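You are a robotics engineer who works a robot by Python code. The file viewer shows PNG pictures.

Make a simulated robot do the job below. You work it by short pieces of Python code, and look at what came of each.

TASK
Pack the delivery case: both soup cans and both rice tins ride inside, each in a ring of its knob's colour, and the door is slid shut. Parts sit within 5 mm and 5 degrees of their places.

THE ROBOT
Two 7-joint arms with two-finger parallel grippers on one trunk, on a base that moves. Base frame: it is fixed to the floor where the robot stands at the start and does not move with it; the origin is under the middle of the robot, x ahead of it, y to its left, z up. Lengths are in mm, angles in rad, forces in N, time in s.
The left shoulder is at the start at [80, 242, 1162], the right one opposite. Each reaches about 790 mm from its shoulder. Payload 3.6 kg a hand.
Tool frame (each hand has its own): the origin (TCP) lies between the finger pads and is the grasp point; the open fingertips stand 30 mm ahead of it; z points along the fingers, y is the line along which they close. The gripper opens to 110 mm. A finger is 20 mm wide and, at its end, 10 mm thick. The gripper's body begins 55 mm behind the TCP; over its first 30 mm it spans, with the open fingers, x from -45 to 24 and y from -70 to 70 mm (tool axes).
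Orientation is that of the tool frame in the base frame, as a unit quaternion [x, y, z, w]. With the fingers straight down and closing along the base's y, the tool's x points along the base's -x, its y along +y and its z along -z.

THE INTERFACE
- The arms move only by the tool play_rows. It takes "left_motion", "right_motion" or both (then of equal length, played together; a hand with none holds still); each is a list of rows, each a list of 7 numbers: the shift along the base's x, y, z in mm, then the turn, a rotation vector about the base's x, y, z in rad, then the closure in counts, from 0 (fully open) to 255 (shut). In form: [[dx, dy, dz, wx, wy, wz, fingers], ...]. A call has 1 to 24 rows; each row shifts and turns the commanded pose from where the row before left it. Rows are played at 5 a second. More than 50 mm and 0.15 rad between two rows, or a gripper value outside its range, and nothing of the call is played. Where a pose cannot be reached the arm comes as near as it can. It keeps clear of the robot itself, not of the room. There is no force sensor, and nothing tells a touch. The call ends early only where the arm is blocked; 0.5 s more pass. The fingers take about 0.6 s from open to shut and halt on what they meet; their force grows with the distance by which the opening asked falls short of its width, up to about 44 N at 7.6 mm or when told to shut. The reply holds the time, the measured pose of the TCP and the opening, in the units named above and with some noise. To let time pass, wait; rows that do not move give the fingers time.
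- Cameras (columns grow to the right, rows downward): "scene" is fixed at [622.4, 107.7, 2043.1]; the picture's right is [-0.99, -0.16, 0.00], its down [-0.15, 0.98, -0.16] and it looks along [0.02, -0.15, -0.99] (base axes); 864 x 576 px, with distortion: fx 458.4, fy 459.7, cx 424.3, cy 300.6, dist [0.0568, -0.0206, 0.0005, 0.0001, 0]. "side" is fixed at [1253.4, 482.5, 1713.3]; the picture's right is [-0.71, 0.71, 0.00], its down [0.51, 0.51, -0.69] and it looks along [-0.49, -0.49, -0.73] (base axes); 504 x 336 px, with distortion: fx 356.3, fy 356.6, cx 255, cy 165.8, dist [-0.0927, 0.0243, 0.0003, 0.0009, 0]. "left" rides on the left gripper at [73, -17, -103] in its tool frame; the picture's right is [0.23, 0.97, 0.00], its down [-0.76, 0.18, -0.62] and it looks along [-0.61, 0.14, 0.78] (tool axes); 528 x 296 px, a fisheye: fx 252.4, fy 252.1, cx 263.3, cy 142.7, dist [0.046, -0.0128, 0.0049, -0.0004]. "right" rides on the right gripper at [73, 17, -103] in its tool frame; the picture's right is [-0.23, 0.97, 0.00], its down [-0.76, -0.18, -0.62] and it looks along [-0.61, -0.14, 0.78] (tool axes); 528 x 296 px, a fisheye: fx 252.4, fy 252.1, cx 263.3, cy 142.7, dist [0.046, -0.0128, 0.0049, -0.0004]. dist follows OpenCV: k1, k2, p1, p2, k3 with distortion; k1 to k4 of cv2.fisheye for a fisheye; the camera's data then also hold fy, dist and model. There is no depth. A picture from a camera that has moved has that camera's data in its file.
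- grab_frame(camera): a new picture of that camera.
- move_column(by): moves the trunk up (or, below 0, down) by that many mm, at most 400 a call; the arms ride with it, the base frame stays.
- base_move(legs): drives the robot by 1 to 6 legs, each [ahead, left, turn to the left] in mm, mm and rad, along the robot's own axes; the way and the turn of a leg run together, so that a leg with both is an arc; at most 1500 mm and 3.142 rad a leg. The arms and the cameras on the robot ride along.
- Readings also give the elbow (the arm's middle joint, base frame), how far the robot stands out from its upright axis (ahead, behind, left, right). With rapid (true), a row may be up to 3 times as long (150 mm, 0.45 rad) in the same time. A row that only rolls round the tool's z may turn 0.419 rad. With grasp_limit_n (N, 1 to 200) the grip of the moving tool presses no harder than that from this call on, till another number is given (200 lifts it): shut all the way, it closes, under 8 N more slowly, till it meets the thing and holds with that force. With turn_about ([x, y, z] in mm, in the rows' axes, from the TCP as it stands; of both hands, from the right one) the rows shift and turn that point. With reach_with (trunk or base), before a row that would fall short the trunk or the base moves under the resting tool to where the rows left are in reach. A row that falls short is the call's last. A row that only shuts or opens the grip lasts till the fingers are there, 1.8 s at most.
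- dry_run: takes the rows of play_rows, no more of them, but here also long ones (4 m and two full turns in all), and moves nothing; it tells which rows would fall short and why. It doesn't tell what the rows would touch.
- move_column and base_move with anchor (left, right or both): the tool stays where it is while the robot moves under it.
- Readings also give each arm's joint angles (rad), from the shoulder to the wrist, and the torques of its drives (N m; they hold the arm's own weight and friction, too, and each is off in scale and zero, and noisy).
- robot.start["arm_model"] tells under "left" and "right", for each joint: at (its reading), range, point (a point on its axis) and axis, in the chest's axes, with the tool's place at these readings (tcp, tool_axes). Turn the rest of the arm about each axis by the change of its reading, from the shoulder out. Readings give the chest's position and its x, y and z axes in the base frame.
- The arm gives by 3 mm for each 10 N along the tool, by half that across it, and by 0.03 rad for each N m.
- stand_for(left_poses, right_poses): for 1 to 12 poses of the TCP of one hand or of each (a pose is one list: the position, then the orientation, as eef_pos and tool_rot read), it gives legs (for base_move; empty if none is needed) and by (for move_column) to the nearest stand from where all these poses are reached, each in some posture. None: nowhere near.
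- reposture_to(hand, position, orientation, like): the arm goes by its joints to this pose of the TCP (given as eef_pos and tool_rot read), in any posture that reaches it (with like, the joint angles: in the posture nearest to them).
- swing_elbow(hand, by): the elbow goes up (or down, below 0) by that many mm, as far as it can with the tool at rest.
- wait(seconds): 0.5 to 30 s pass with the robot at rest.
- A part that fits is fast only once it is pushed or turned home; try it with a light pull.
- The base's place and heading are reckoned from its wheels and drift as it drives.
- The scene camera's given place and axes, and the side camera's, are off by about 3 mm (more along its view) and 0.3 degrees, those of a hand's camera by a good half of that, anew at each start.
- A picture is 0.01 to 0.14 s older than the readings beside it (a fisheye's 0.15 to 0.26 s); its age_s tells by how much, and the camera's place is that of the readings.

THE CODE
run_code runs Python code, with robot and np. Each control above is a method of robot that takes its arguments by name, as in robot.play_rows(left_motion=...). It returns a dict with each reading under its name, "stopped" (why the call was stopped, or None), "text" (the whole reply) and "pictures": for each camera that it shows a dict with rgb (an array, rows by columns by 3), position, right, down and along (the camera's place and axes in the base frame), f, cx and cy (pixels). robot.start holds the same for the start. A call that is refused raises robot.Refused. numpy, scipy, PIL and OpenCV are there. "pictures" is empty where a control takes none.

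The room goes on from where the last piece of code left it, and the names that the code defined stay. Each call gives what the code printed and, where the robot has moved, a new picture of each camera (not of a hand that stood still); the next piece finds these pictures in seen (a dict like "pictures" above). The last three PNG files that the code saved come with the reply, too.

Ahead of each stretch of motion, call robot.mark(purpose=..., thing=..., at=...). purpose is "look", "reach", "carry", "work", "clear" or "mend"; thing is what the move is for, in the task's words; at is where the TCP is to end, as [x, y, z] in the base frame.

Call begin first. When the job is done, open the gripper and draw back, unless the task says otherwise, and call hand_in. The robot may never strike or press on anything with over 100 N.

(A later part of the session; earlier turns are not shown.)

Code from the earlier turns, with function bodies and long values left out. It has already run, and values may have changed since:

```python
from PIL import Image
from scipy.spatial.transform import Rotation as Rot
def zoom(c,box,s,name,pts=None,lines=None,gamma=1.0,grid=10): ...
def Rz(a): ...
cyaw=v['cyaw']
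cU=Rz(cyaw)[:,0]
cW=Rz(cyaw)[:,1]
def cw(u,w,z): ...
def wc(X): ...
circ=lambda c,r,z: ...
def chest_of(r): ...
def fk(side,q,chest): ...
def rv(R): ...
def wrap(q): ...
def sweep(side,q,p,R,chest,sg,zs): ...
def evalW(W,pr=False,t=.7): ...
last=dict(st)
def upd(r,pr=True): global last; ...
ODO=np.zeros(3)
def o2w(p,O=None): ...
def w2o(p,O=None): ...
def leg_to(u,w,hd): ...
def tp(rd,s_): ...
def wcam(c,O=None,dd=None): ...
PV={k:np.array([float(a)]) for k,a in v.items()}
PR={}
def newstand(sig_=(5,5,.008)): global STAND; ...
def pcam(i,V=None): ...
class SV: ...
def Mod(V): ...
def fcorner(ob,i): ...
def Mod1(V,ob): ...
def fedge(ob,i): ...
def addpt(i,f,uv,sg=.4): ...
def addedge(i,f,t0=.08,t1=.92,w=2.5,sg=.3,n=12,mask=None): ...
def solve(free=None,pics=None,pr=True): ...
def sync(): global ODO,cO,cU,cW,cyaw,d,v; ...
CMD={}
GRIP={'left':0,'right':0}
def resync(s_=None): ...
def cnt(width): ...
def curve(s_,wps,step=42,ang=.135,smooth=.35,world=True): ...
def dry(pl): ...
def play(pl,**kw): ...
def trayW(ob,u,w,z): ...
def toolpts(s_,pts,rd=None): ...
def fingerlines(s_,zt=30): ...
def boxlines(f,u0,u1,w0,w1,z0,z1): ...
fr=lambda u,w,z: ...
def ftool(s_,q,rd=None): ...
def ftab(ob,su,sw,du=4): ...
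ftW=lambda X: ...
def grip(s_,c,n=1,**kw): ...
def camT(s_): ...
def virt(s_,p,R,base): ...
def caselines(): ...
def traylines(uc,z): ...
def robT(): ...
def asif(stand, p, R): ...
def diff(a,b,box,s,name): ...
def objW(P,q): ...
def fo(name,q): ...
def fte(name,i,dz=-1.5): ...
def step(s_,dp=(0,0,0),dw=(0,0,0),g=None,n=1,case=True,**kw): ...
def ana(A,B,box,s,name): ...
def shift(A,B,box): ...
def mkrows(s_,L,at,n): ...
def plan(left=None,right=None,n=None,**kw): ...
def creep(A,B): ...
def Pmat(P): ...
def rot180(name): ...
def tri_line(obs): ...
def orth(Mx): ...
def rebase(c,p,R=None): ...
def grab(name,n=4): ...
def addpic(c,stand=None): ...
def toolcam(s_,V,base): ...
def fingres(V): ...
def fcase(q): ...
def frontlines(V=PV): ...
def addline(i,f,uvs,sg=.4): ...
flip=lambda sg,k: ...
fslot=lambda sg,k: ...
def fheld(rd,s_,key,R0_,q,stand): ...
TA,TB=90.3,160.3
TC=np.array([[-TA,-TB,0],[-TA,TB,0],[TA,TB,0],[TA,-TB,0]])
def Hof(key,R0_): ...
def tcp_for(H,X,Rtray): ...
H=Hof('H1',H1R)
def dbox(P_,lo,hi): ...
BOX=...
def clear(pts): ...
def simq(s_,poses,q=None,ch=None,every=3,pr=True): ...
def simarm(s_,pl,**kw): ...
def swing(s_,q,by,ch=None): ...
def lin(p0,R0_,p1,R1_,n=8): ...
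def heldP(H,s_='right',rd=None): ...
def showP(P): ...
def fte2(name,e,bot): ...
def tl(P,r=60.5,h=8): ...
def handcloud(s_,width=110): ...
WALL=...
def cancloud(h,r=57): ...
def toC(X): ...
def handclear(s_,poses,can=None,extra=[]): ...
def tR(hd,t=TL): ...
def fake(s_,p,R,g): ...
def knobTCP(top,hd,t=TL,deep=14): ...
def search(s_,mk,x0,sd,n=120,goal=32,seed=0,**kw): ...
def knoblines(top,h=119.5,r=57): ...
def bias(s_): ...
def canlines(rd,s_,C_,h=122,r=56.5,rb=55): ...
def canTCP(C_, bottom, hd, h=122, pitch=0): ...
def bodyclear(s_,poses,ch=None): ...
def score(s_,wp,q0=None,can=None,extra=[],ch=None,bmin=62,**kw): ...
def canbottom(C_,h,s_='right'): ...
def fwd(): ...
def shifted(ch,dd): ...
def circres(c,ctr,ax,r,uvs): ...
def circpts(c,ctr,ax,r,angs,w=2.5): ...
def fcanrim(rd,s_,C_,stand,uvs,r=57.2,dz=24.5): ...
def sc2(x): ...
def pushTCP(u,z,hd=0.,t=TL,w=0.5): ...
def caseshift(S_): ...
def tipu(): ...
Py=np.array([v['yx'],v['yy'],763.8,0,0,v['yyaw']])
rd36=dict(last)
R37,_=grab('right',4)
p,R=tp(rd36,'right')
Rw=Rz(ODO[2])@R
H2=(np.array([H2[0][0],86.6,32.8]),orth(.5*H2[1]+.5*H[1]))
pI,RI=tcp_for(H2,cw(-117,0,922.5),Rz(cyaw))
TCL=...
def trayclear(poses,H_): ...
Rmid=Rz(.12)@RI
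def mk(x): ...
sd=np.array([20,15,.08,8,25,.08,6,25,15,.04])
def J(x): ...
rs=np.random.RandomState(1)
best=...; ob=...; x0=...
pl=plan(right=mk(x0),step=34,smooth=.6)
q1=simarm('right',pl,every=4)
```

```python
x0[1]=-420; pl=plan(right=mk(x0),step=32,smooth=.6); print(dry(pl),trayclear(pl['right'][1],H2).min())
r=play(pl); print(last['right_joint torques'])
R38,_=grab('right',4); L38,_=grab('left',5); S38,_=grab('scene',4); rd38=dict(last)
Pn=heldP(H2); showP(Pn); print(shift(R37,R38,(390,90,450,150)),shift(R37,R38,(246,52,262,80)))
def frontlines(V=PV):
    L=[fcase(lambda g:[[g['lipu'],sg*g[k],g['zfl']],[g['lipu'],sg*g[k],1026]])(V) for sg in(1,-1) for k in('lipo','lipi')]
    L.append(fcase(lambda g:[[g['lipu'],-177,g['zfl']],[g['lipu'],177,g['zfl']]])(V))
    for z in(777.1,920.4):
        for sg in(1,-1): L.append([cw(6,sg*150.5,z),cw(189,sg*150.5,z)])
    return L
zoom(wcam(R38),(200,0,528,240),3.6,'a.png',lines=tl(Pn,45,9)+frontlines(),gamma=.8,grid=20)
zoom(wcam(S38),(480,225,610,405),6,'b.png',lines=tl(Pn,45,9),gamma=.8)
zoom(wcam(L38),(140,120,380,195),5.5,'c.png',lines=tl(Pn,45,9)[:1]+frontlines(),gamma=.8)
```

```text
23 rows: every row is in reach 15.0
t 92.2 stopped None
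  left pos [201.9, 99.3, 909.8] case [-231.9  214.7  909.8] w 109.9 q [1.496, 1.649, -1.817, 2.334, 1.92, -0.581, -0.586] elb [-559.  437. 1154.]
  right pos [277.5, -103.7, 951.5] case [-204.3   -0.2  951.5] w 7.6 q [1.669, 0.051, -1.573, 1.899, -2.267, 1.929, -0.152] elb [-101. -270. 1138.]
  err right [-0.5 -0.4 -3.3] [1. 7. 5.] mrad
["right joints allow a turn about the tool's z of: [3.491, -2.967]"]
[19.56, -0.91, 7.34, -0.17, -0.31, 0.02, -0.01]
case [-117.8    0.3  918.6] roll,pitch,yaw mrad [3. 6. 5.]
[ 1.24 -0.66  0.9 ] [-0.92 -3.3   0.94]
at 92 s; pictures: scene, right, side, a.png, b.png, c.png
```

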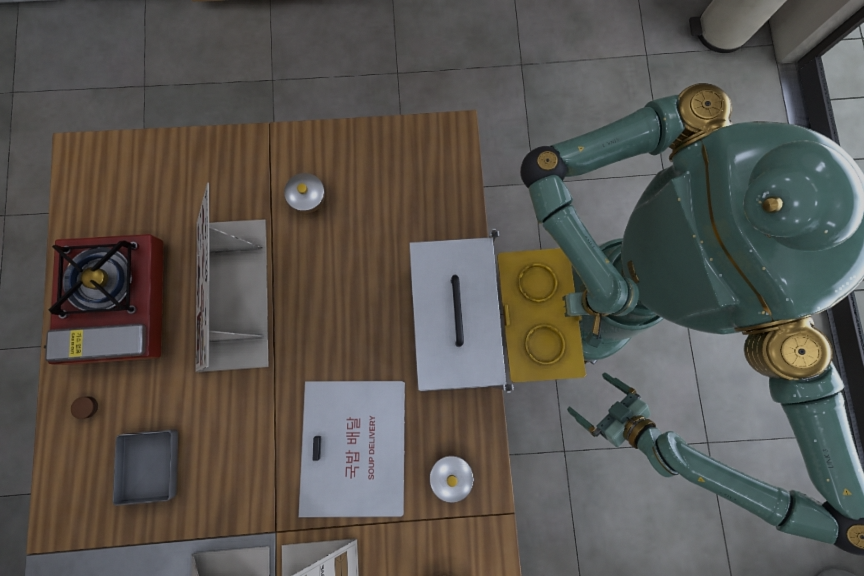

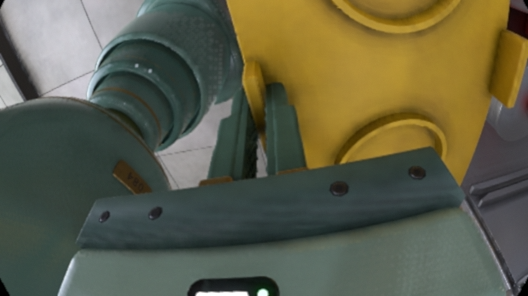

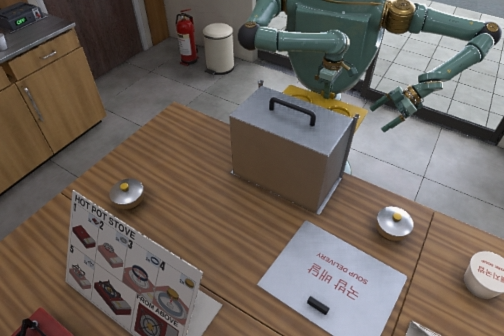

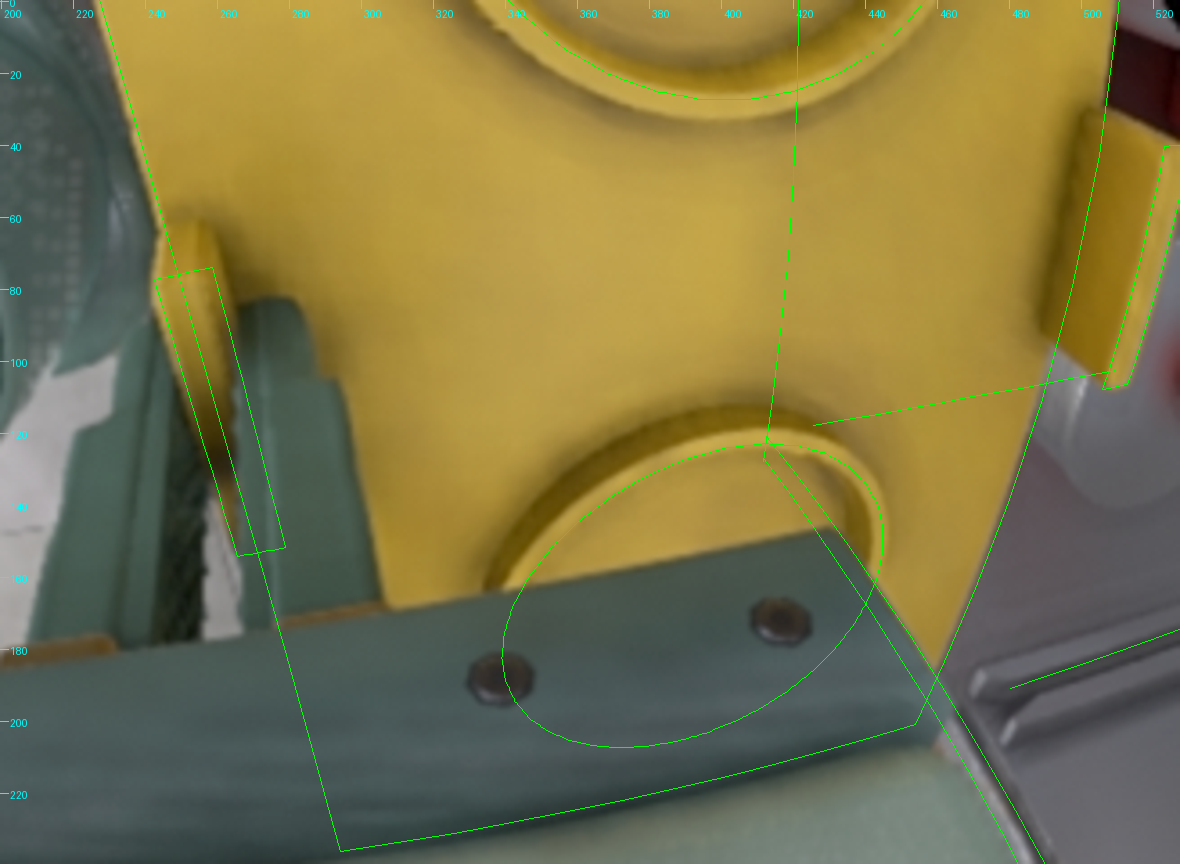

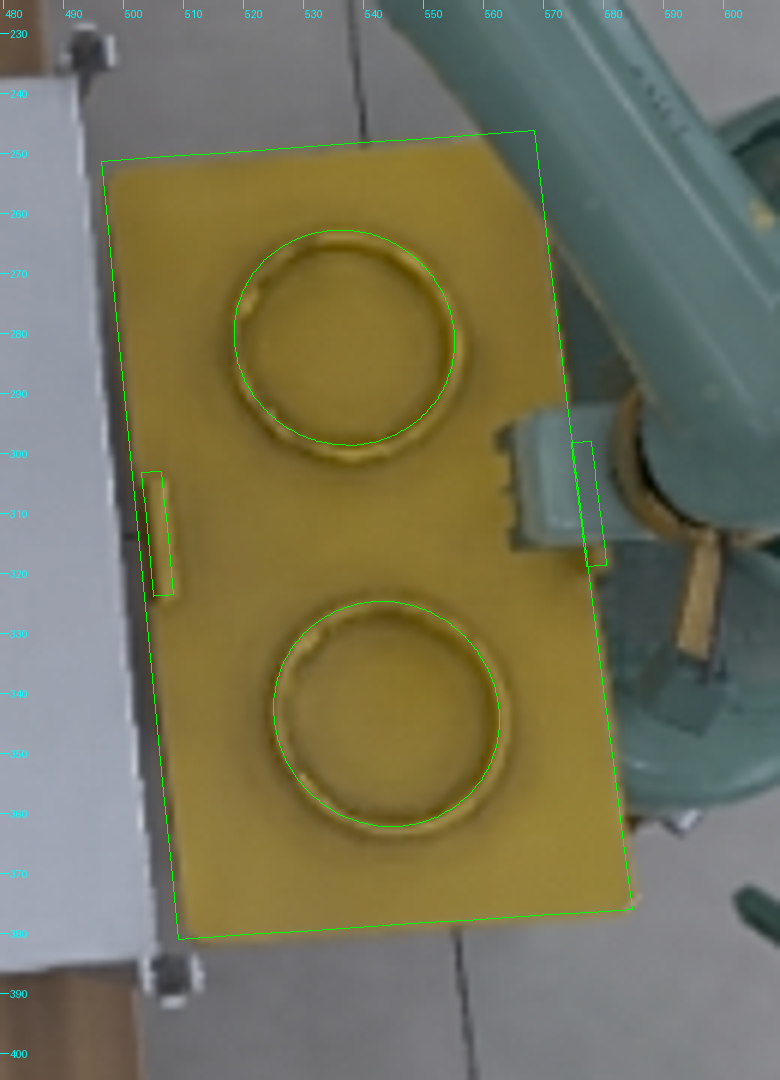

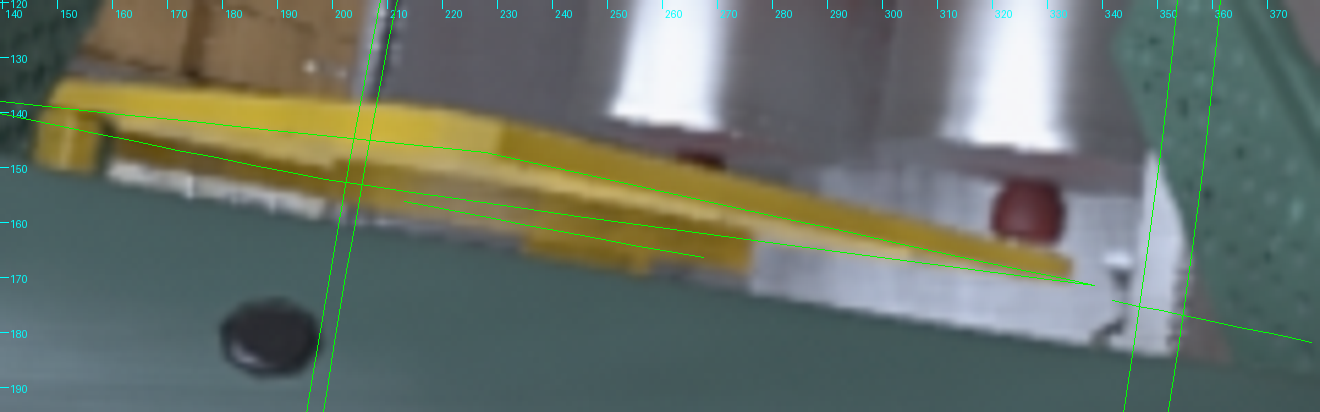

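```python
pc=o2w(CMD['right'][0]); Rc=Rz(ODO[2])@CMD['right'][1]; Rn=Rot.from_rotvec(Rz(cyaw)@[-.002,-.005,-.004]).as_matrix()@Rc
pl=plan(right=[(pc+12*cU-1.0*cW+[0,0,3.5],Rn),(pc+48*cU-1.0*cW+[0,0,3.5],Rn)],n=5); r=play(pl); print(last['right_joint torques']); showP(heldP(H2))
R39,_=grab('right',3); L39,_=grab('left',4); S39,_=grab('scene',3); print(caseshift(S39))
zoom(wcam(L39),(170,120,380,195),6,'a.png',gamma=.8)
zoom(wcam(R39),(420,120,528,240),6,'b.png',gamma=.8)
```

```text
t 93.7 stopped None
  left pos [202.0, 99.3, 909.9] case [-231.8  214.6  909.9] w 109.9 q [1.491, 1.642, -1.826, 2.327, 1.915, -0.571, -0.593] elb [-557.  436. 1156.]
  right pos [322.9, -92.7, 956.7] case [-157.6    0.2  956.7] w 7.6 q [1.672, 0.093, -1.562, 1.778, -2.267, 1.939, -0.305] elb [ -98. -281. 1147.]
  err right [-2.1  0.7 -1.6] [-3.  6. -3.] mrad
["right joints allow a turn about the tool's z of: [3.665, -2.793]"]
[23.4, -0.75, 7.19, -0.38, -0.64, 0.12, -0.08]
case [-70.9  -0.6 924.3] roll,pitch,yaw mrad [-3.  1. -7.]
[array([-0.4, -0.2,  0. ]), array([-0.7, -0.4, -0.2]), array([-0.9, -0.3, -0.2])]
at 94 s; pictures: scene, right, side, a.png, b.png
```

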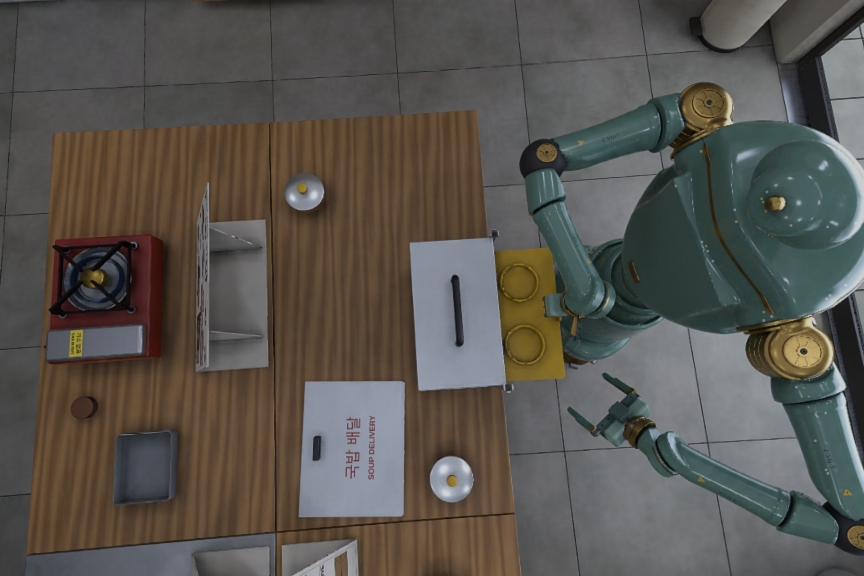

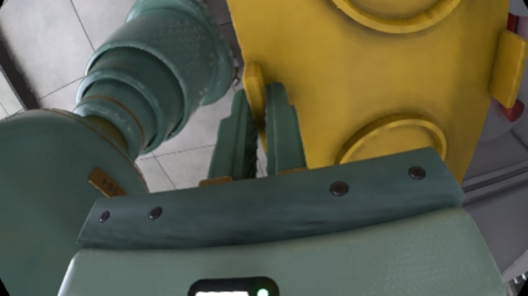

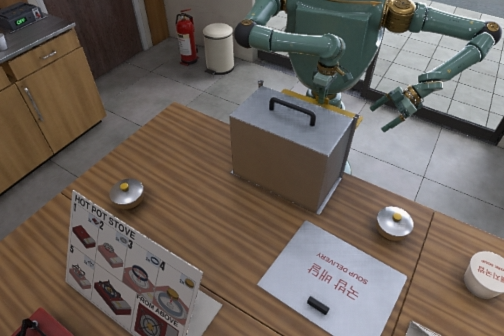

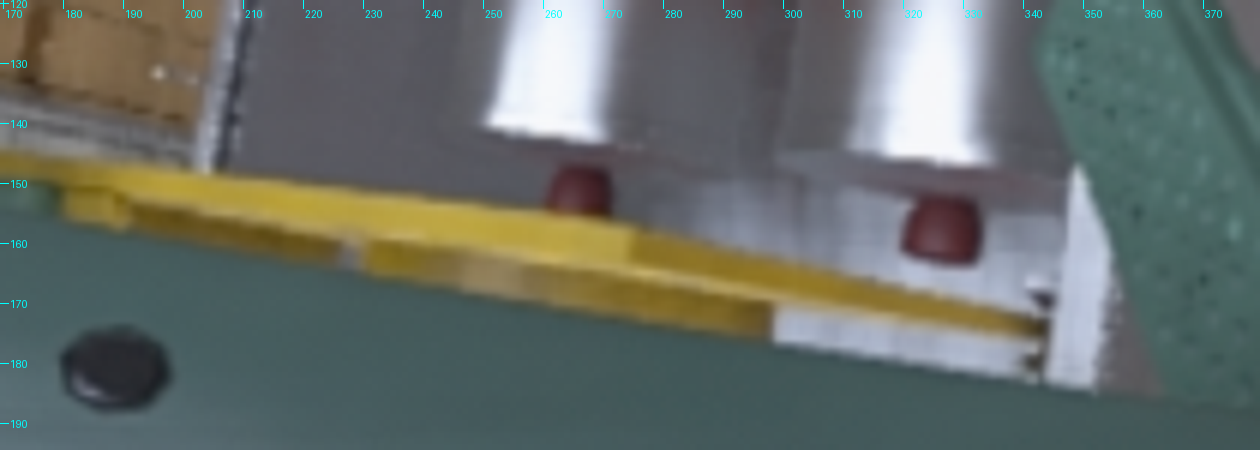

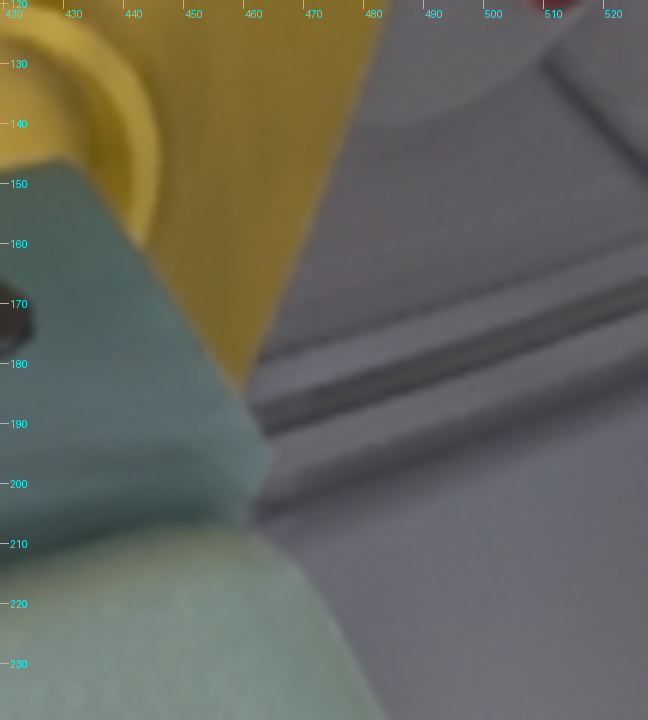

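```python
step('right',(49,0,-1),(0,0,.003),n=5); showP(heldP(H2))
L40,_=grab('left',3); rd40=dict(last)
if np.linalg.norm(bias('right'))<4.5:
    robot.mark(purpose='clear',thing='yellow tray',at=[float(x) for x in w2o(cw(-115,0,1000))])
    grip('right',cnt(30))
R41,_=grab('right',4); L41,_=grab('left',4); S41,_=grab('scene',4); rd41=dict(last); print(caseshift(S41))
diff(L40,L41,(190,130,360,190),2.6,'a.png')
```

```text
t 95.2 stopped None
  left pos [202.0, 99.3, 909.8] case [-231.8  214.6  909.8] w 109.9 q [1.491, 1.641, -1.826, 2.327, 1.915, -0.571, -0.593] elb [-557.  436. 1156.]
  right pos [369.2, -81.9, 955.0] case [-110.1    0.2  955. ] w 7.6 q [1.695, 0.112, -1.583, 1.635, -2.232, 1.897, -0.452] elb [ -94. -288. 1154.]
  err right [-3.5  0.3 -2.3] [-4.  1.  1.] mrad
["right joints allow a turn about the tool's z of: [3.84, -2.618]"]
  tq [24.38, -0.83, 7.38, -0.02, -0.57, -0.03, 0.03]
case [-23.2  -0.1 922.9] roll,pitch,yaw mrad [-5. -3. -0.]
t 95.7 stopped None
  left pos [201.8, 99.3, 909.8] case [-232.   214.7  909.8] w 109.9 q [1.491, 1.641, -1.826, 2.327, 1.915, -0.571, -0.595] elb [-557.  436. 1156.]
  right pos [370.9, -81.7, 956.4] case [-108.4    0.   956.4] w 29.5 q [1.695, 0.11, -1.583, 1.632, -2.229, 1.897, -0.456] elb [ -95. -287. 1154.]
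[array([-0.4, -0.2,  0. ]), array([-0.7, -0.4, -0.2]), array([-0.7, -0.4, -0.2])]
at 96 s; pictures: scene, right, side, a.png
```

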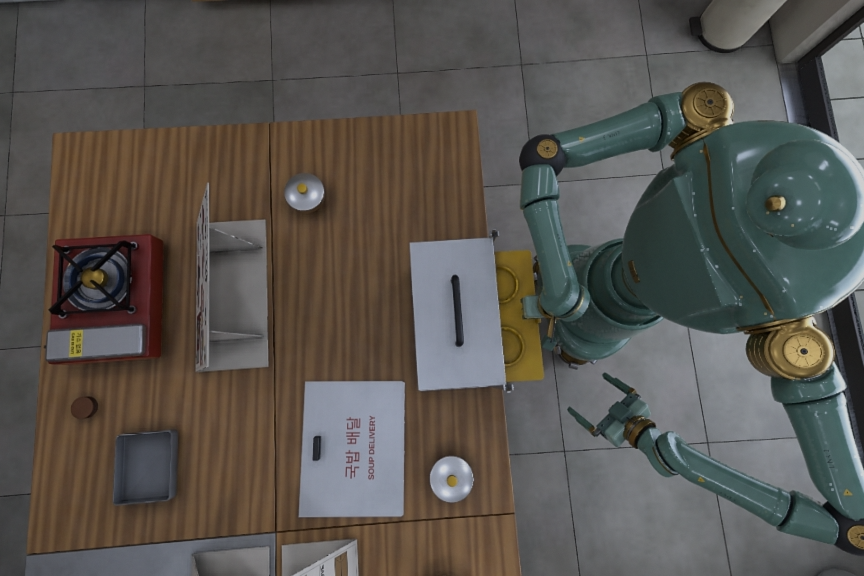

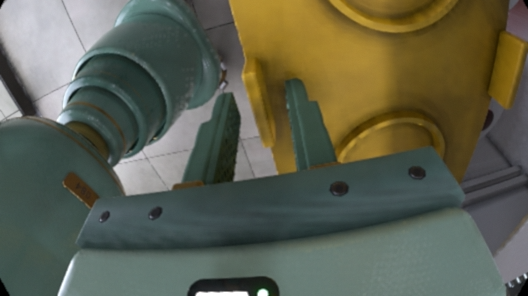

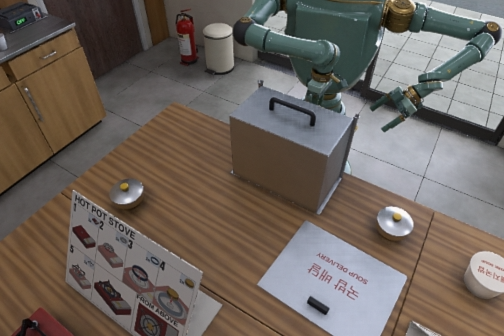

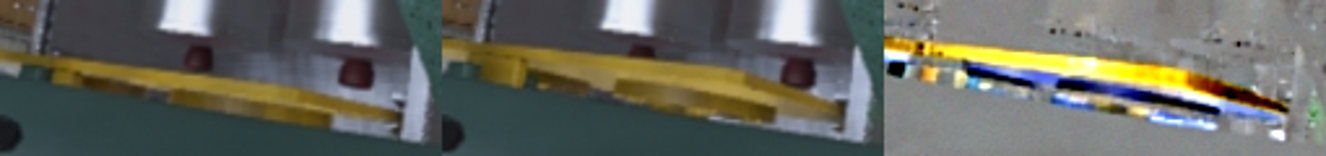

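```python
yA=PV['yA'].copy(); yB=PV['yknobB']+[0,0,3]; print(wc(yA),wc(yB))
FW=190.
pGA,RGA=knobTCP(yA,cyaw-.1); preA=pGA-35*RGA[:,2]+[0,0,15]-FW*fwd()
pGB,RGB=knobTCP(yB,cyaw+.42); preB=pGB-35*RGB[:,2]+[0,0,15]; print(wc(preA),wc(preB))
ytray=[([-114,-161,905],[70,161,932]),([-114,-26,905],[-103,26,944])]
pc=o2w(CMD['right'][0])
def mk(x): return [(pc+[0,0,48]-5*cU,None,cnt(30)),(cw(*x[0:3]),tR(x[3],x[4]),cnt(40)),(cw(*x[5:8]),tR(x[8],x[9]),cnt(50)),(preA,RGA,cnt(55))]
xa=search('right',mk,[-120,-190,1000,-1.2,.2,-20,-340,970,-.9,.35],[15,25,10,.15,.1,25,25,20,.2,.1],n=160,goal=30,smooth=.5,bmin=70)
wl=[(cw(-120,310,915),tR(-.25,.75),cnt(75)),(preB,RGB,cnt(55))]
pl=plan(right=mk(xa),left=wl,smooth=.5); print(dry(pl)); q1=simarm('right',pl,every=4); print(handclear('right',pl['right'][1]),handclear('right',pl['right'][1],extra=ytray),bodyclear('right',pl['right'][1]))
q2=simarm('left',pl,every=4); print(handclear('left',pl['left'][1],extra=ytray))
simq('left',lin(preB,RGB,pGB,RGB,2),q=q2)
_=simq('right',lin(preA+FW*fwd(),RGA,pGA,RGA,3),q=q1,ch=shifted(chest_of(last),FW))
```

```text
[ 477.2 -393.2  838.8] [122.29 395.2  838.02]
[ 255.01 -427.68  895.96] [ 89.22 380.43 895.18]
[-120.56, -160.2, 995.77, -1.28, 0.36, -82.09, -264.77, 1019.14, -1.0, 0.22] {'L': np.float64(17.0), 'mm': np.float64(0.32), 'cl': np.float64(105.0), 'hc': np.float64(30.0), 'em': np.float64(0.0), 'q': array([ 1.67,  0.77, -1.93,  0.99, -2.1 ,  0.74, -2.51]), 'body': np.float64(160.0)}
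20 rows: every row is in reach
3 [ 1.86  0.23 -1.62  1.81 -2.15  2.05 -0.6 ] 0 tcp [-115.  -66. 1001.] elb [ -94. -327. 1201.] clear [183. 178. 141. 152.]
7 [ 2.05  0.67 -1.82  2.17 -2.17  2.03 -1.05] 0 tcp [ -97. -224. 1010.] elb [-124. -463. 1239.] clear [310. 309. 145. 133.]
11 [ 2.07  0.91 -2.    1.99 -2.35  1.74 -1.65] 0 tcp [  21. -315.  981.] elb [-158. -530. 1222.] clear [353. 366. 111.  99.]
15 [ 1.87  0.91 -2.02  1.53 -2.39  1.2  -2.06] 0 tcp [ 162. -383.  930.] elb [-150. -528. 1181.] clear [339. 346. 147. 135.]
19 [ 1.67  0.77 -1.93  0.99 -2.1   0.74 -2.51] 0 tcp [ 255. -428.  896.] elb [-129. -492. 1138.] clear [297. 293. 212. 200.]
worst clearance 98.0 joint margin 0.32
[[ 37.  44.  53.  54.  55.  47.  34.  31.  34.  27.  37.  45.  48.  64.  89. 113. 134. 152. 164. 170.]] [[  8.  20.  30.  39.  36.  33.  34.  31.  34.  27.  37.  45.  48.  64.  89. 113. 134. 152. 164. 170.]] [202. 200. 194. 184. 175. 163. 159. 167. 193. 222. 244. 268. 295. 325. 357. 388. 421. 451. 471. 480.]
3 [ 1.51  1.6  -1.8   2.26  1.67 -0.53 -0.21] 0 tcp [-195.  245.  912.] elb [-545.  438. 1153.] clear [460. 551. 284. 272.]
7 [ 1.53  1.49 -1.76  2.14  1.31 -0.58  0.39] 0 tcp [-137.  291.  913.] elb [-512.  441. 1148.] clear [459. 522. 254. 242.]
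11 [ 1.54  1.28 -1.72  1.92  1.14 -0.74  0.87] 0 tcp [-62. 329. 909.] elb [-447.  436. 1138.] clear [440. 462. 197. 185.]
15 [ 1.55  0.99 -1.69  1.54  1.14 -0.88  1.14] 0 tcp [ 28. 360. 901.] elb [-361.  406. 1125.] clear [376. 372. 132. 120.]
19 [ 1.55  0.75 -1.67  1.16  1.21 -0.94  1.19] 0 tcp [ 89. 380. 895.] elb [-300.  364. 1116.] clear [303. 298. 110.  98.]
worst clearance 98.0 joint margin 0.19
[[ 88.  91.  98.  94.  82.  73.  70.  74.  86.  94.  96. 100.  94.  90.  93.  92.  89.  91.  95.  97.]]
1 [ 1.48  0.62 -1.67  0.89  1.24 -0.79  1.03] 0 tcp [110. 390. 853.] elb [-276.  334. 1092.] clear [263. 258. 118. 107.]
2 [ 1.52  0.61 -1.85  0.63 -1.89  0.64 -2.74] 0 tcp [ 464. -392.  854.] elb [  71. -407. 1099.] clear [159. 189. 190. 211.]
at 96 s; pictures: scene, side
```

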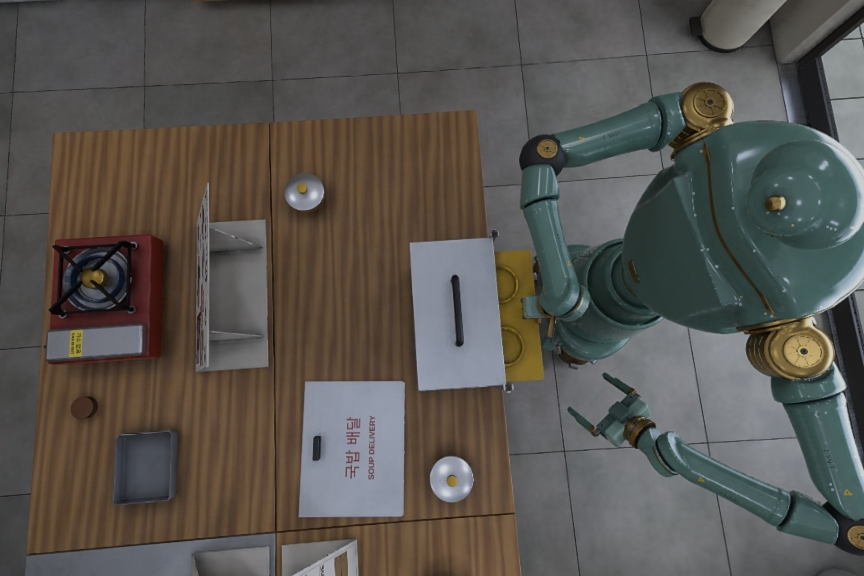

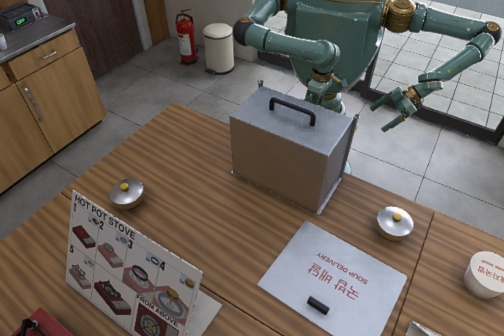

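```python
robot.mark(purpose='reach',thing='rice tin',at=[float(x) for x in w2o(pGB)])
r=play(pl)
L42,_=grab('left',4); R42,_=grab('right',4); S42,_=grab('scene',4); D42,_=grab('side',4); rd42=dict(last)
def tinlines(top): 
    top=np.array(top); return [circ(top,13,top[2]),circ(top,9,top[2]-18),circ(top,56,top[2]-24),circ(top,40,top[2]-78)]
zoom(wcam(L42),(130,0,400,180),4.5,'a.png',lines=tinlines(yB)+fingerlines('left'),gamma=.8)
iS=addpic(S42); PV['Py1']=np.r_[cw(-22.5,.5,920.3),0,-.035,cyaw]; PR['Py1']=(PV['Py1'].copy(),np.array([10,10,.3,.002,.005,.05]))
for e,a_,b_ in[(1,.05,.45),(0,.05,.38),(0,.62,.95),(3,.55,.95)]: print(addedge(iS,fte('Py1',e),a_,b_,w=2.5),end=' ')
_=solve(free=['Py1'],pics=[iS]); showP(PV['Py1'])
def tl(P,r=60.5,h=8,wr=76):
    L=[objW(P,np.vstack([TC,TC[:1]]))]+[objW(P,[[r*np.cos(a),w+r*np.sin(a),h] for a in np.linspace(0,2*np.pi,37)]) for w in(wr,-wr)]
    for su in(1,-1): L+=[objW(P,[[su*TA,-25,22],[su*TA,25,22],[su*(TA-8),25,22],[su*(TA-8),-25,22],[su*TA,-25,22]])]
    return L
zoom(pcam(iS),(480,235,560,395),7,'b.png',lines=tl(PV['Py1'],45.5,9,75),gamma=.8)
```

```text
t 101.4 stopped None
  left pos [477.8, 335.1, 894.2] case [ 90.4 381.6 894.2] w 54.8 q [1.555, 0.759, -1.669, 1.175, 1.211, -0.934, 1.185] elb [-297.  365. 1112.]
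  right pos [821.9, -414.5, 894.8] case [ 255.2 -426.5  894.8] w 55.0 q [1.691, 0.791, -1.95, 1.033, -2.142, 0.747, -2.457] elb [-127. -497. 1142.]
  err left [ 0.9  1.4 -1. ] [-2. -5. -5.] mrad
  err right [-0.   1.2 -1.2] [-4. -7. -1.] mrad
["left joints allow a turn about the tool's z of: [4.363, -1.92]", "right joints allow a turn about the tool's z of: [5.934, -0.524]"]
12 12 12 12 cost 5.7 n 72
Py1 [454.943  -63.7065 920.3354  -0.0002  -0.0347   0.2183] +- [0.406 0.431 0.301 0.002 0.005 0.004] | 
case [-22.4   1.  920.3] roll,pitch,yaw mrad [ -0. -35.  -1.]
at 101 s; pictures: scene, right, left, side, a.png, b.png
```

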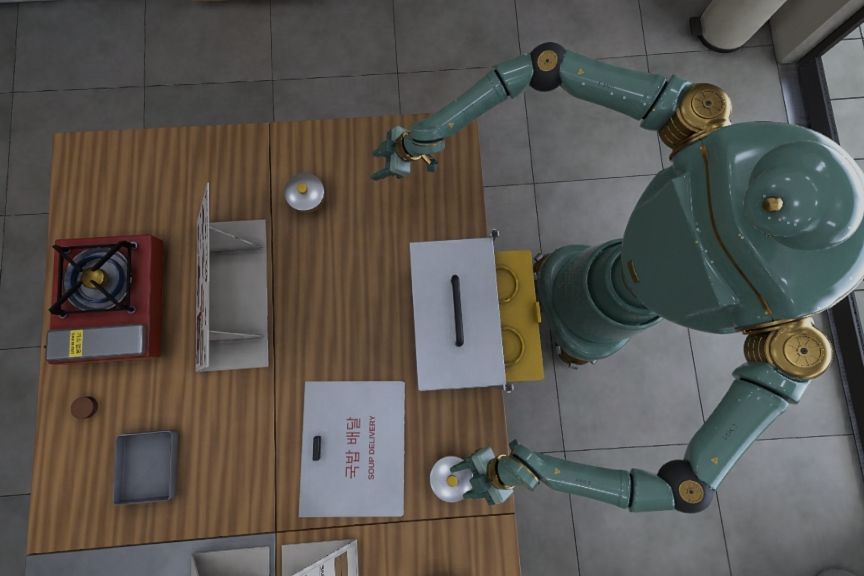

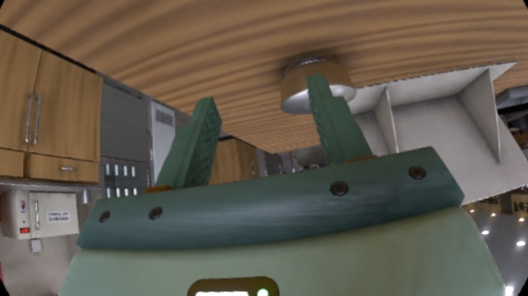

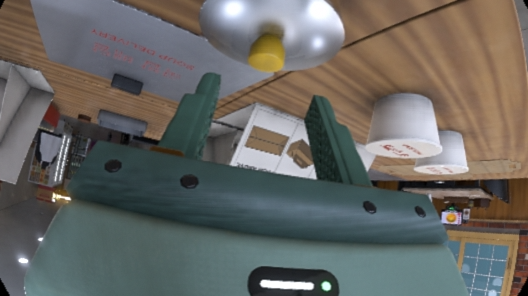

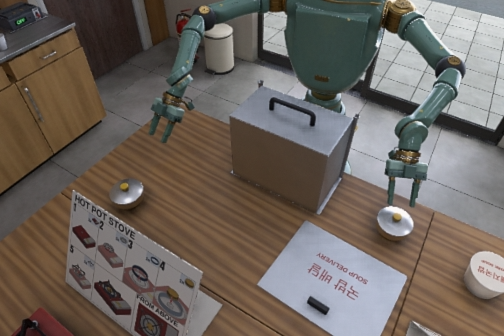

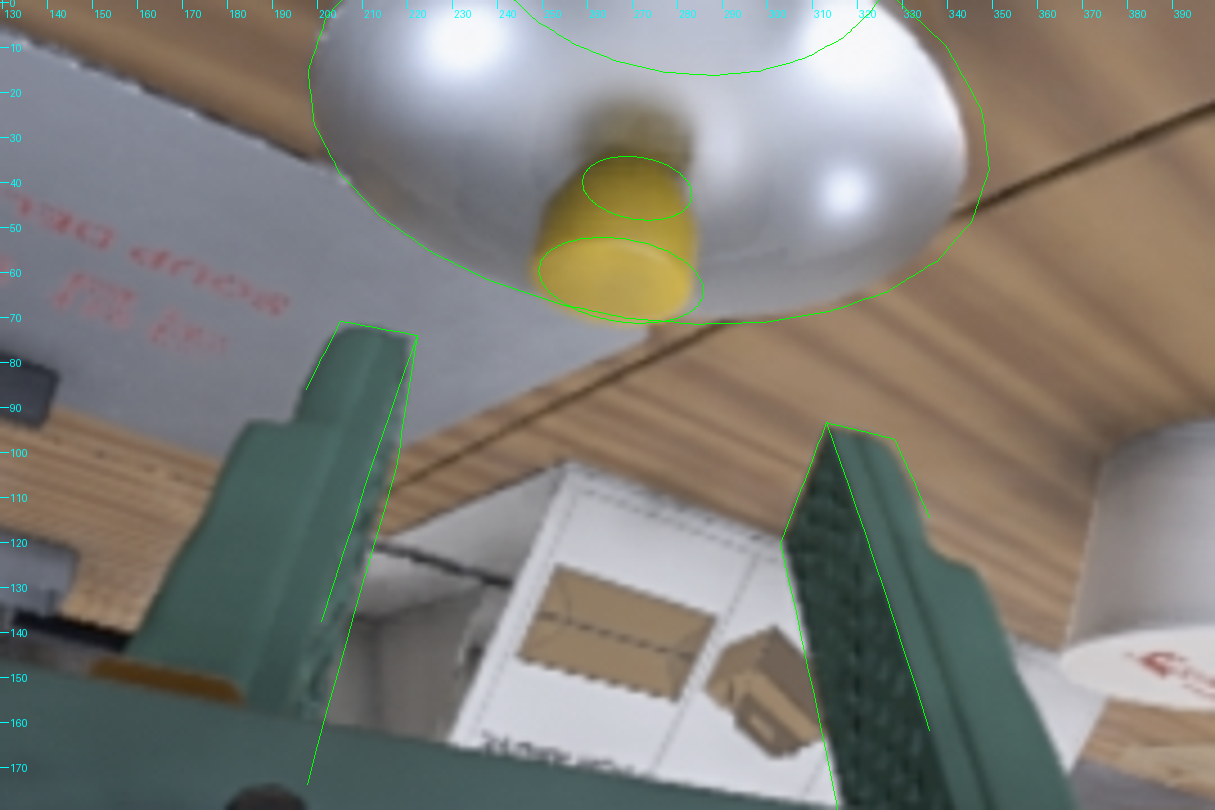

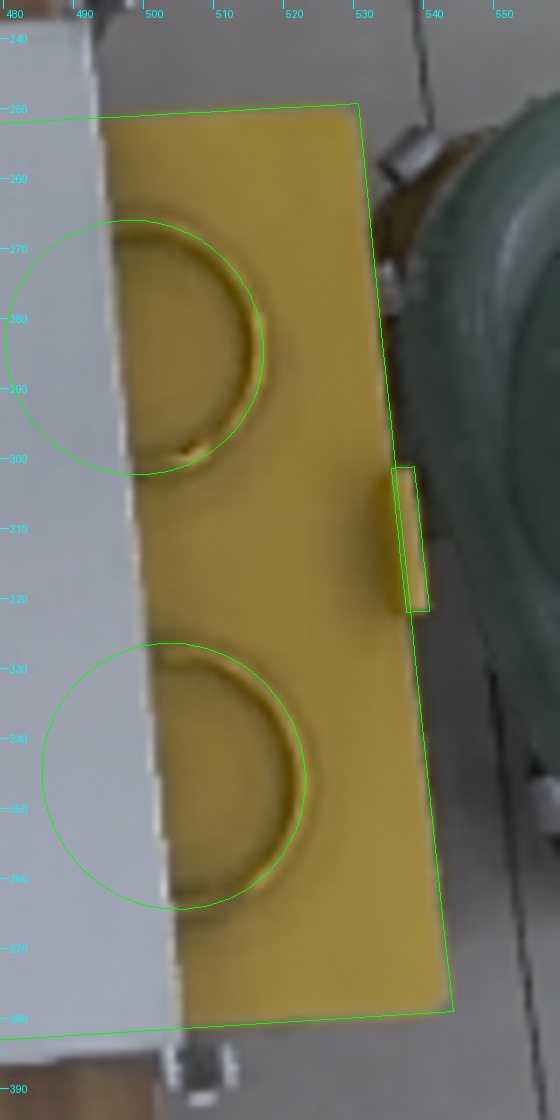

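```python
import inspect
print(last.keys())
for s in ['left','right']:
    p,R=tp(last,s); print(s,wc(p).round(1),GRIP[s])
print(yB,wc(yB),wc(pGB))
```

```text
dict_keys(['stopped', 'text', 'clock', 'left_eef_pos', 'left_tool_rot', 'left_grip_width', 'left_joint angles', 'left_joint torques', 'left_elbow', 'right_eef_pos', 'right_tool_rot', 'right_grip_width', 'right_joint angles', 'right_joint torques', 'right_elbow', 'trunk travel left (down, up)', 'robot x, y, heading', 'stands out', 'chest position', 'chest axes', 'pictures', 'arm_model', "right joints allow a turn about the tool's z of", "left joints allow a turn about the tool's z of"])
left [ 86.6 385.2 894.2] 127.5
right [ 259.5 -421.3  894.8] 127.5
[510.47 352.58 838.02] [122.29 395.2  838.02] [109.8  389.62 853.41]
at 101 s; pictures: none, as the robot has not moved
```

```python
L43,r=grab('left'); S43,_=grab('scene'); D43,_=grab('side')
cL=wcam(L43)
zoom(cL,(0,0,528,296),2,'a.png',lines=tinlines(yB)+fingerlines('left'),grid=50)
zoom(cL,(190,20,350,130),6,'b.png',lines=tinlines(yB))
Image.fromarray(S43['rgb']).resize((1296,864)).save('c.png')
print(CMD['left'][0],tp(last,'left')[0])
```

```text
[476.95 333.66 895.18] [477.8 335.1 894.2]
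at 101 s; pictures: a.png, b.png, c.png
```

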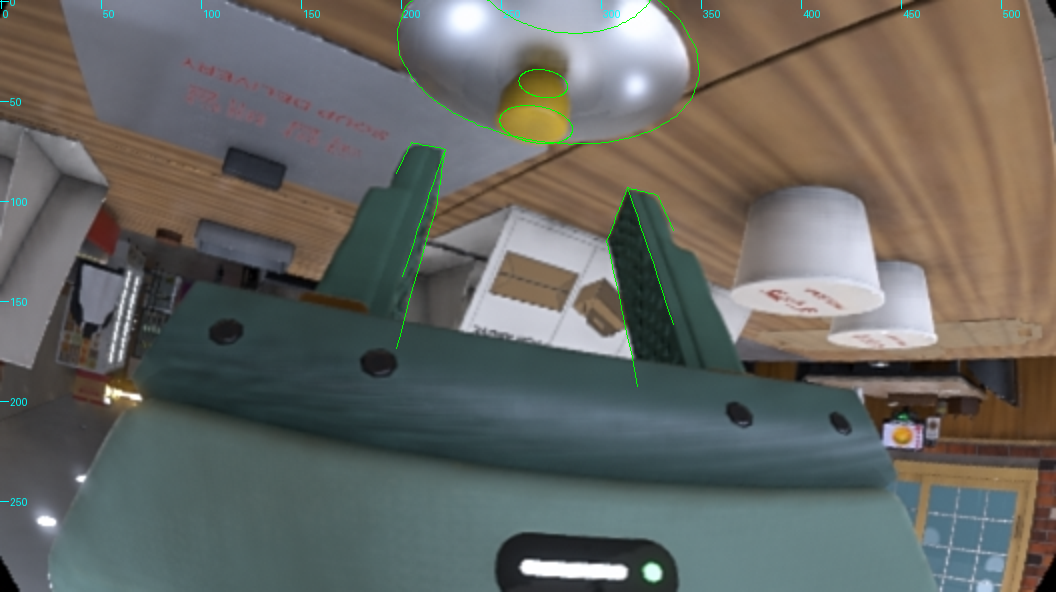

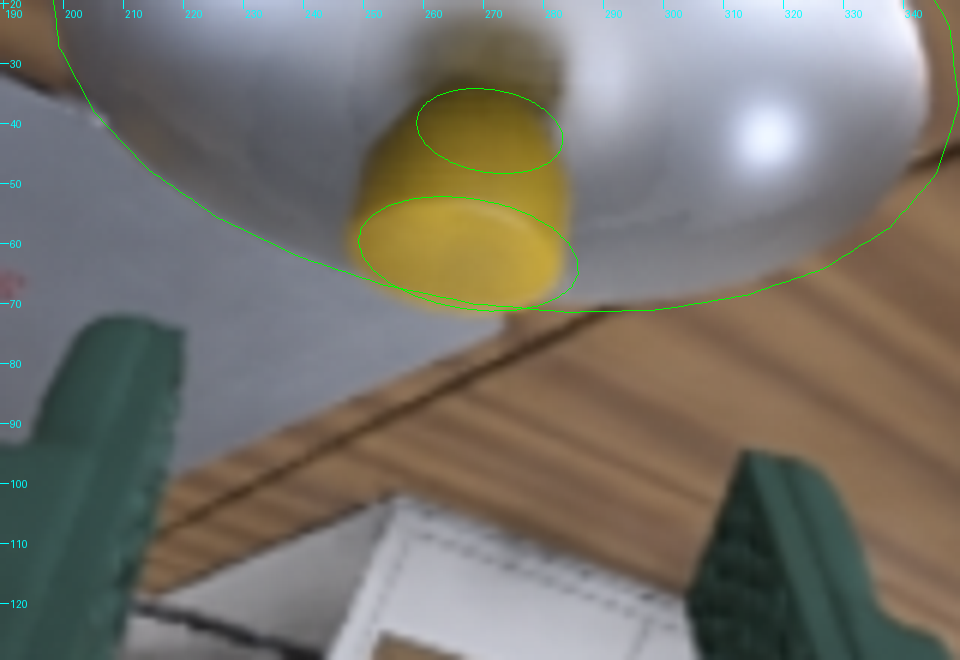

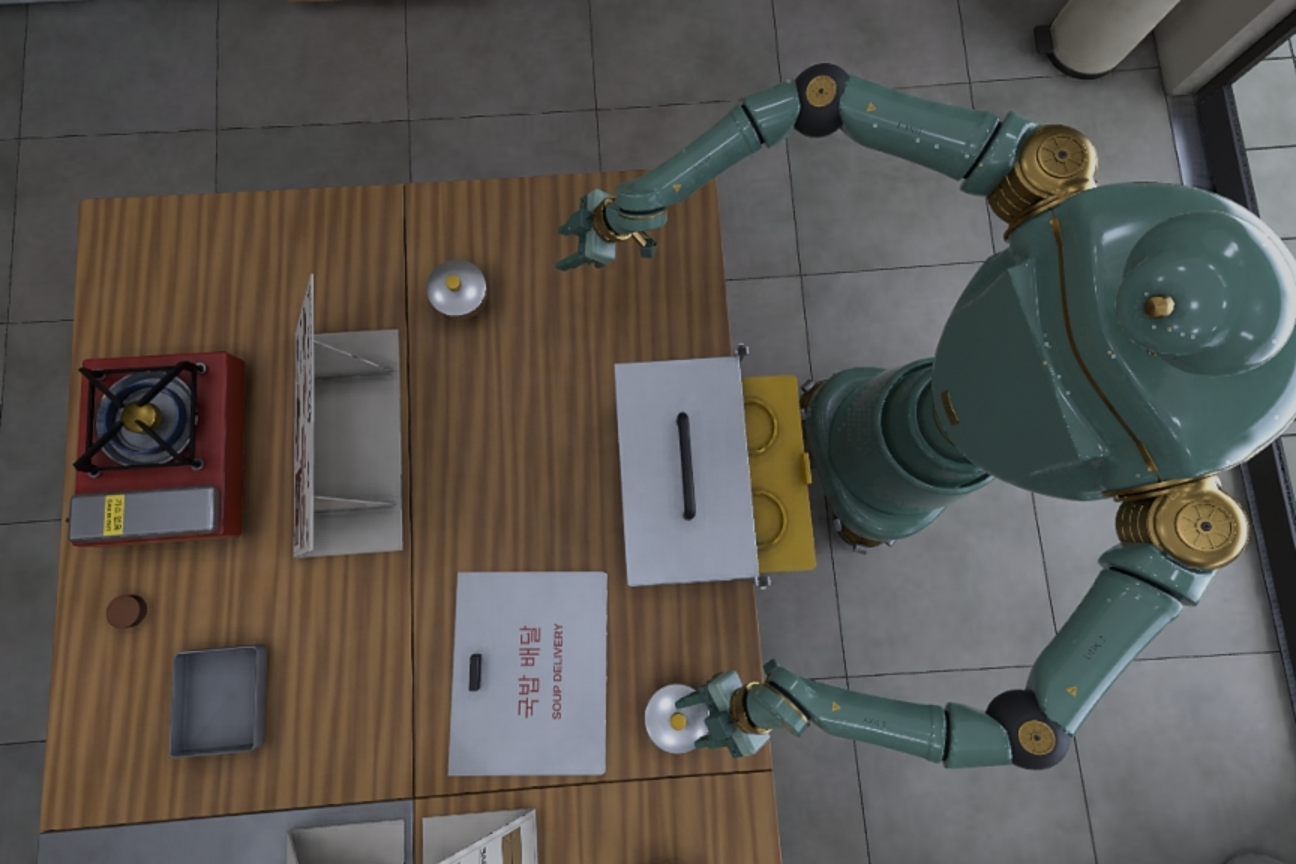

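```python
print(WALL,ytray)
print(PV['Py1'],[wc(objW(PV['Py1'],q)).round(1) for q in ([0,75.3,0],[0,-75.3,0])])
```

```text
[([-8, -177, 755], [191, -162, 1028]), ([-8, 162, 755], [191, 177, 1028]), ([0, -166, 1023], [191, 166, 1028]), ([187, -166, 755], [191, 166, 1028]), ([-12, -183, 755], [10, -160, 1044]), ([-12, 160, 755], [10, 183, 1044]), ([88, -77, 1020], [106, 77, 1078])] [([-114, -161, 905], [70, 161, 932]), ([-114, -26, 905], [-103, 26, 944])]
[454.94 -63.71 920.34  -0.    -0.03   0.22] [array([-22.4,  76.3, 920.3]), array([-22.5, -74.3, 920.3])]
at 101 s; pictures: none, as the robot has not moved
```

```python
yB2=yB+1.2*(Rz(cyaw+.42)@[0,-1,0])
pGB,RGB=knobTCP(yB2,cyaw+.42)
CB=(RGB.T@(yB2-pGB),RGB.T@[0,0,1.]); print(CB)
sv=(CMD['left'],GRIP['left'])
pl=plan(left=[(pGB,RGB,cnt(42))],n=4); qG=simarm('left',pl); print(dry(pl))
CMD['left']=(w2o(pGB),Rz(-ODO[2])@RGB); GRIP['left']=255
def mkB(x):
    return [(pGB+[0,0,25],RGB),
            canTCP(CB,cw(x[0],x[1],x[2]),x[3],78),
            canTCP(CB,cw(x[4],x[5],x[6]),x[7],78),
            canTCP(CB,cw(-24,76.3,946),x[8],78)]
best=[]
for hd in (-.5,-.3,0):
    x=search('left',mkB,[-50,280,945,.1,-85,150,962,hd,hd],[20,20,10,.15,15,20,8,.15,.1],n=120,goal=16,q0=qG,can=(CB[0],78),extra=ytray,smooth=.5)
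    best.append(x)
CMD['left'],GRIP['left']=sv
```

```text
(array([-0.55, -0.  , 20.58]), array([-0.64,  0.  , -0.76]))
2 [ 1.49  0.65 -1.67  0.96  1.23 -0.82  1.07] 0 tcp [108. 387. 859.] elb [-279.  342. 1094.] clear [270. 265. 117. 105.]
3 [ 1.48  0.63 -1.67  0.92  1.23 -0.8   1.05] 0 tcp [110. 389. 853.] elb [-276.  337. 1090.] clear [264. 259. 118. 106.]
worst clearance 99.0 joint margin 0.89
4 rows: every row is in reach
[-31.34, 275.64, 928.74, -0.23, -87.18, 161.66, 955.43, -0.48, -0.51] {'L': np.float64(11.8), 'mm': np.float64(0.29), 'cl': np.float64(110.0), 'hc': np.float64(8.0), 'em': np.float64(0.0), 'q': array([ 1.84,  0.82, -1.61,  2.07,  1.55, -1.15,  0.98]), 'body': np.float64(224.0)}
[-52.5, 271.43, 916.19, 0.11, -97.32, 143.77, 965.77, -0.13, 0.0] {'L': np.float64(12.3), 'mm': np.float64(0.13), 'cl': np.float64(99.0), 'hc': np.float64(11.0), 'em': np.float64(0.0), 'q': array([ 1.89,  0.65, -1.66,  2.13,  1.46, -1.59,  1.85]), 'body': np.float64(165.0)}
[-50.63, 267.5, 928.74, 0.11, -92.3, 150.0, 957.03, 0.0, 0.0] {'L': np.float64(12.1), 'mm': np.float64(0.14), 'cl': np.float64(99.0), 'hc': np.float64(11.0), 'em': np.float64(0.0), 'q': array([ 1.88,  0.65, -1.65,  2.13,  1.46, -1.6 ,  1.85]), 'body': np.float64(163.0)}
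at 101 s; pictures: scene, side
```

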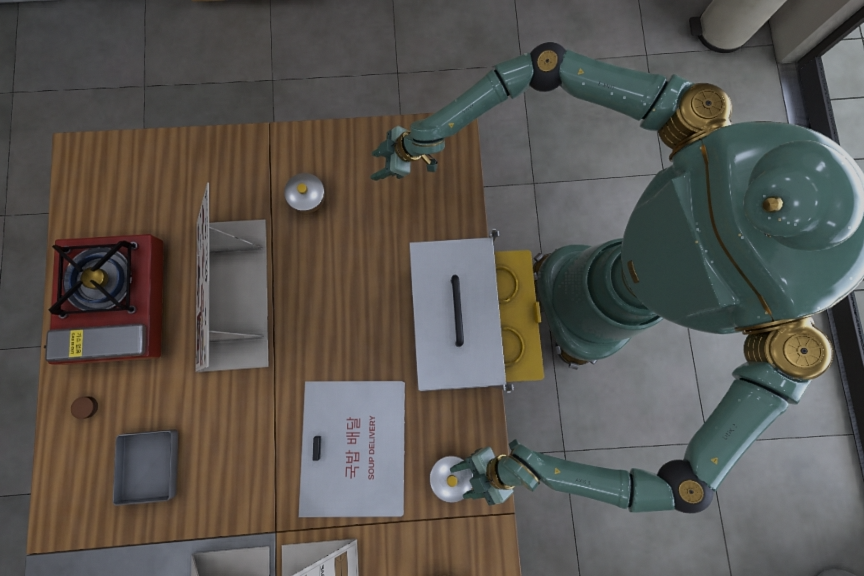

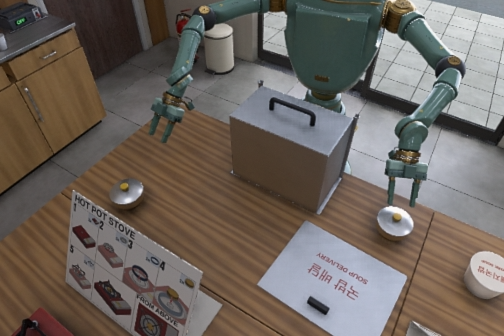

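```python
robot.mark(purpose='reach',thing='rice tin (left one), by its yellow knob',at=[float(a) for a in w2o(pGB)])
pl=plan(left=[(pGB,RGB,cnt(42))],n=4); r=play(pl)
L44,r=grab('left'); cL=wcam(L44)
zoom(cL,(150,20,390,190),4.5,'a.png',lines=tinlines(yB2)+fingerlines('left'))
print(last['left_joint torques'])
```

```text
t 102.9 stopped None
  left pos [494.9, 348.9, 853.1] case [110.2 391.2 853.1] w 42.2 q [1.477, 0.637, -1.649, 0.92, 1.239, -0.801, 1.026] elb [-277.  336. 1090.]
  right pos [822.0, -414.5, 894.8] case [ 255.3 -426.5  894.8] w 55.0 q [1.691, 0.791, -1.95, 1.033, -2.142, 0.747, -2.457] elb [-127. -497. 1142.]
  err left [-0.7  2.6 -0.3] [-3. -1. -5.] mrad
["left joints allow a turn about the tool's z of: [4.014, -2.094]"]
[25.34, 1.71, 6.75, 0.25, -0.17, 0.25, 0.06]
at 103 s; pictures: scene, left, side, a.png
```

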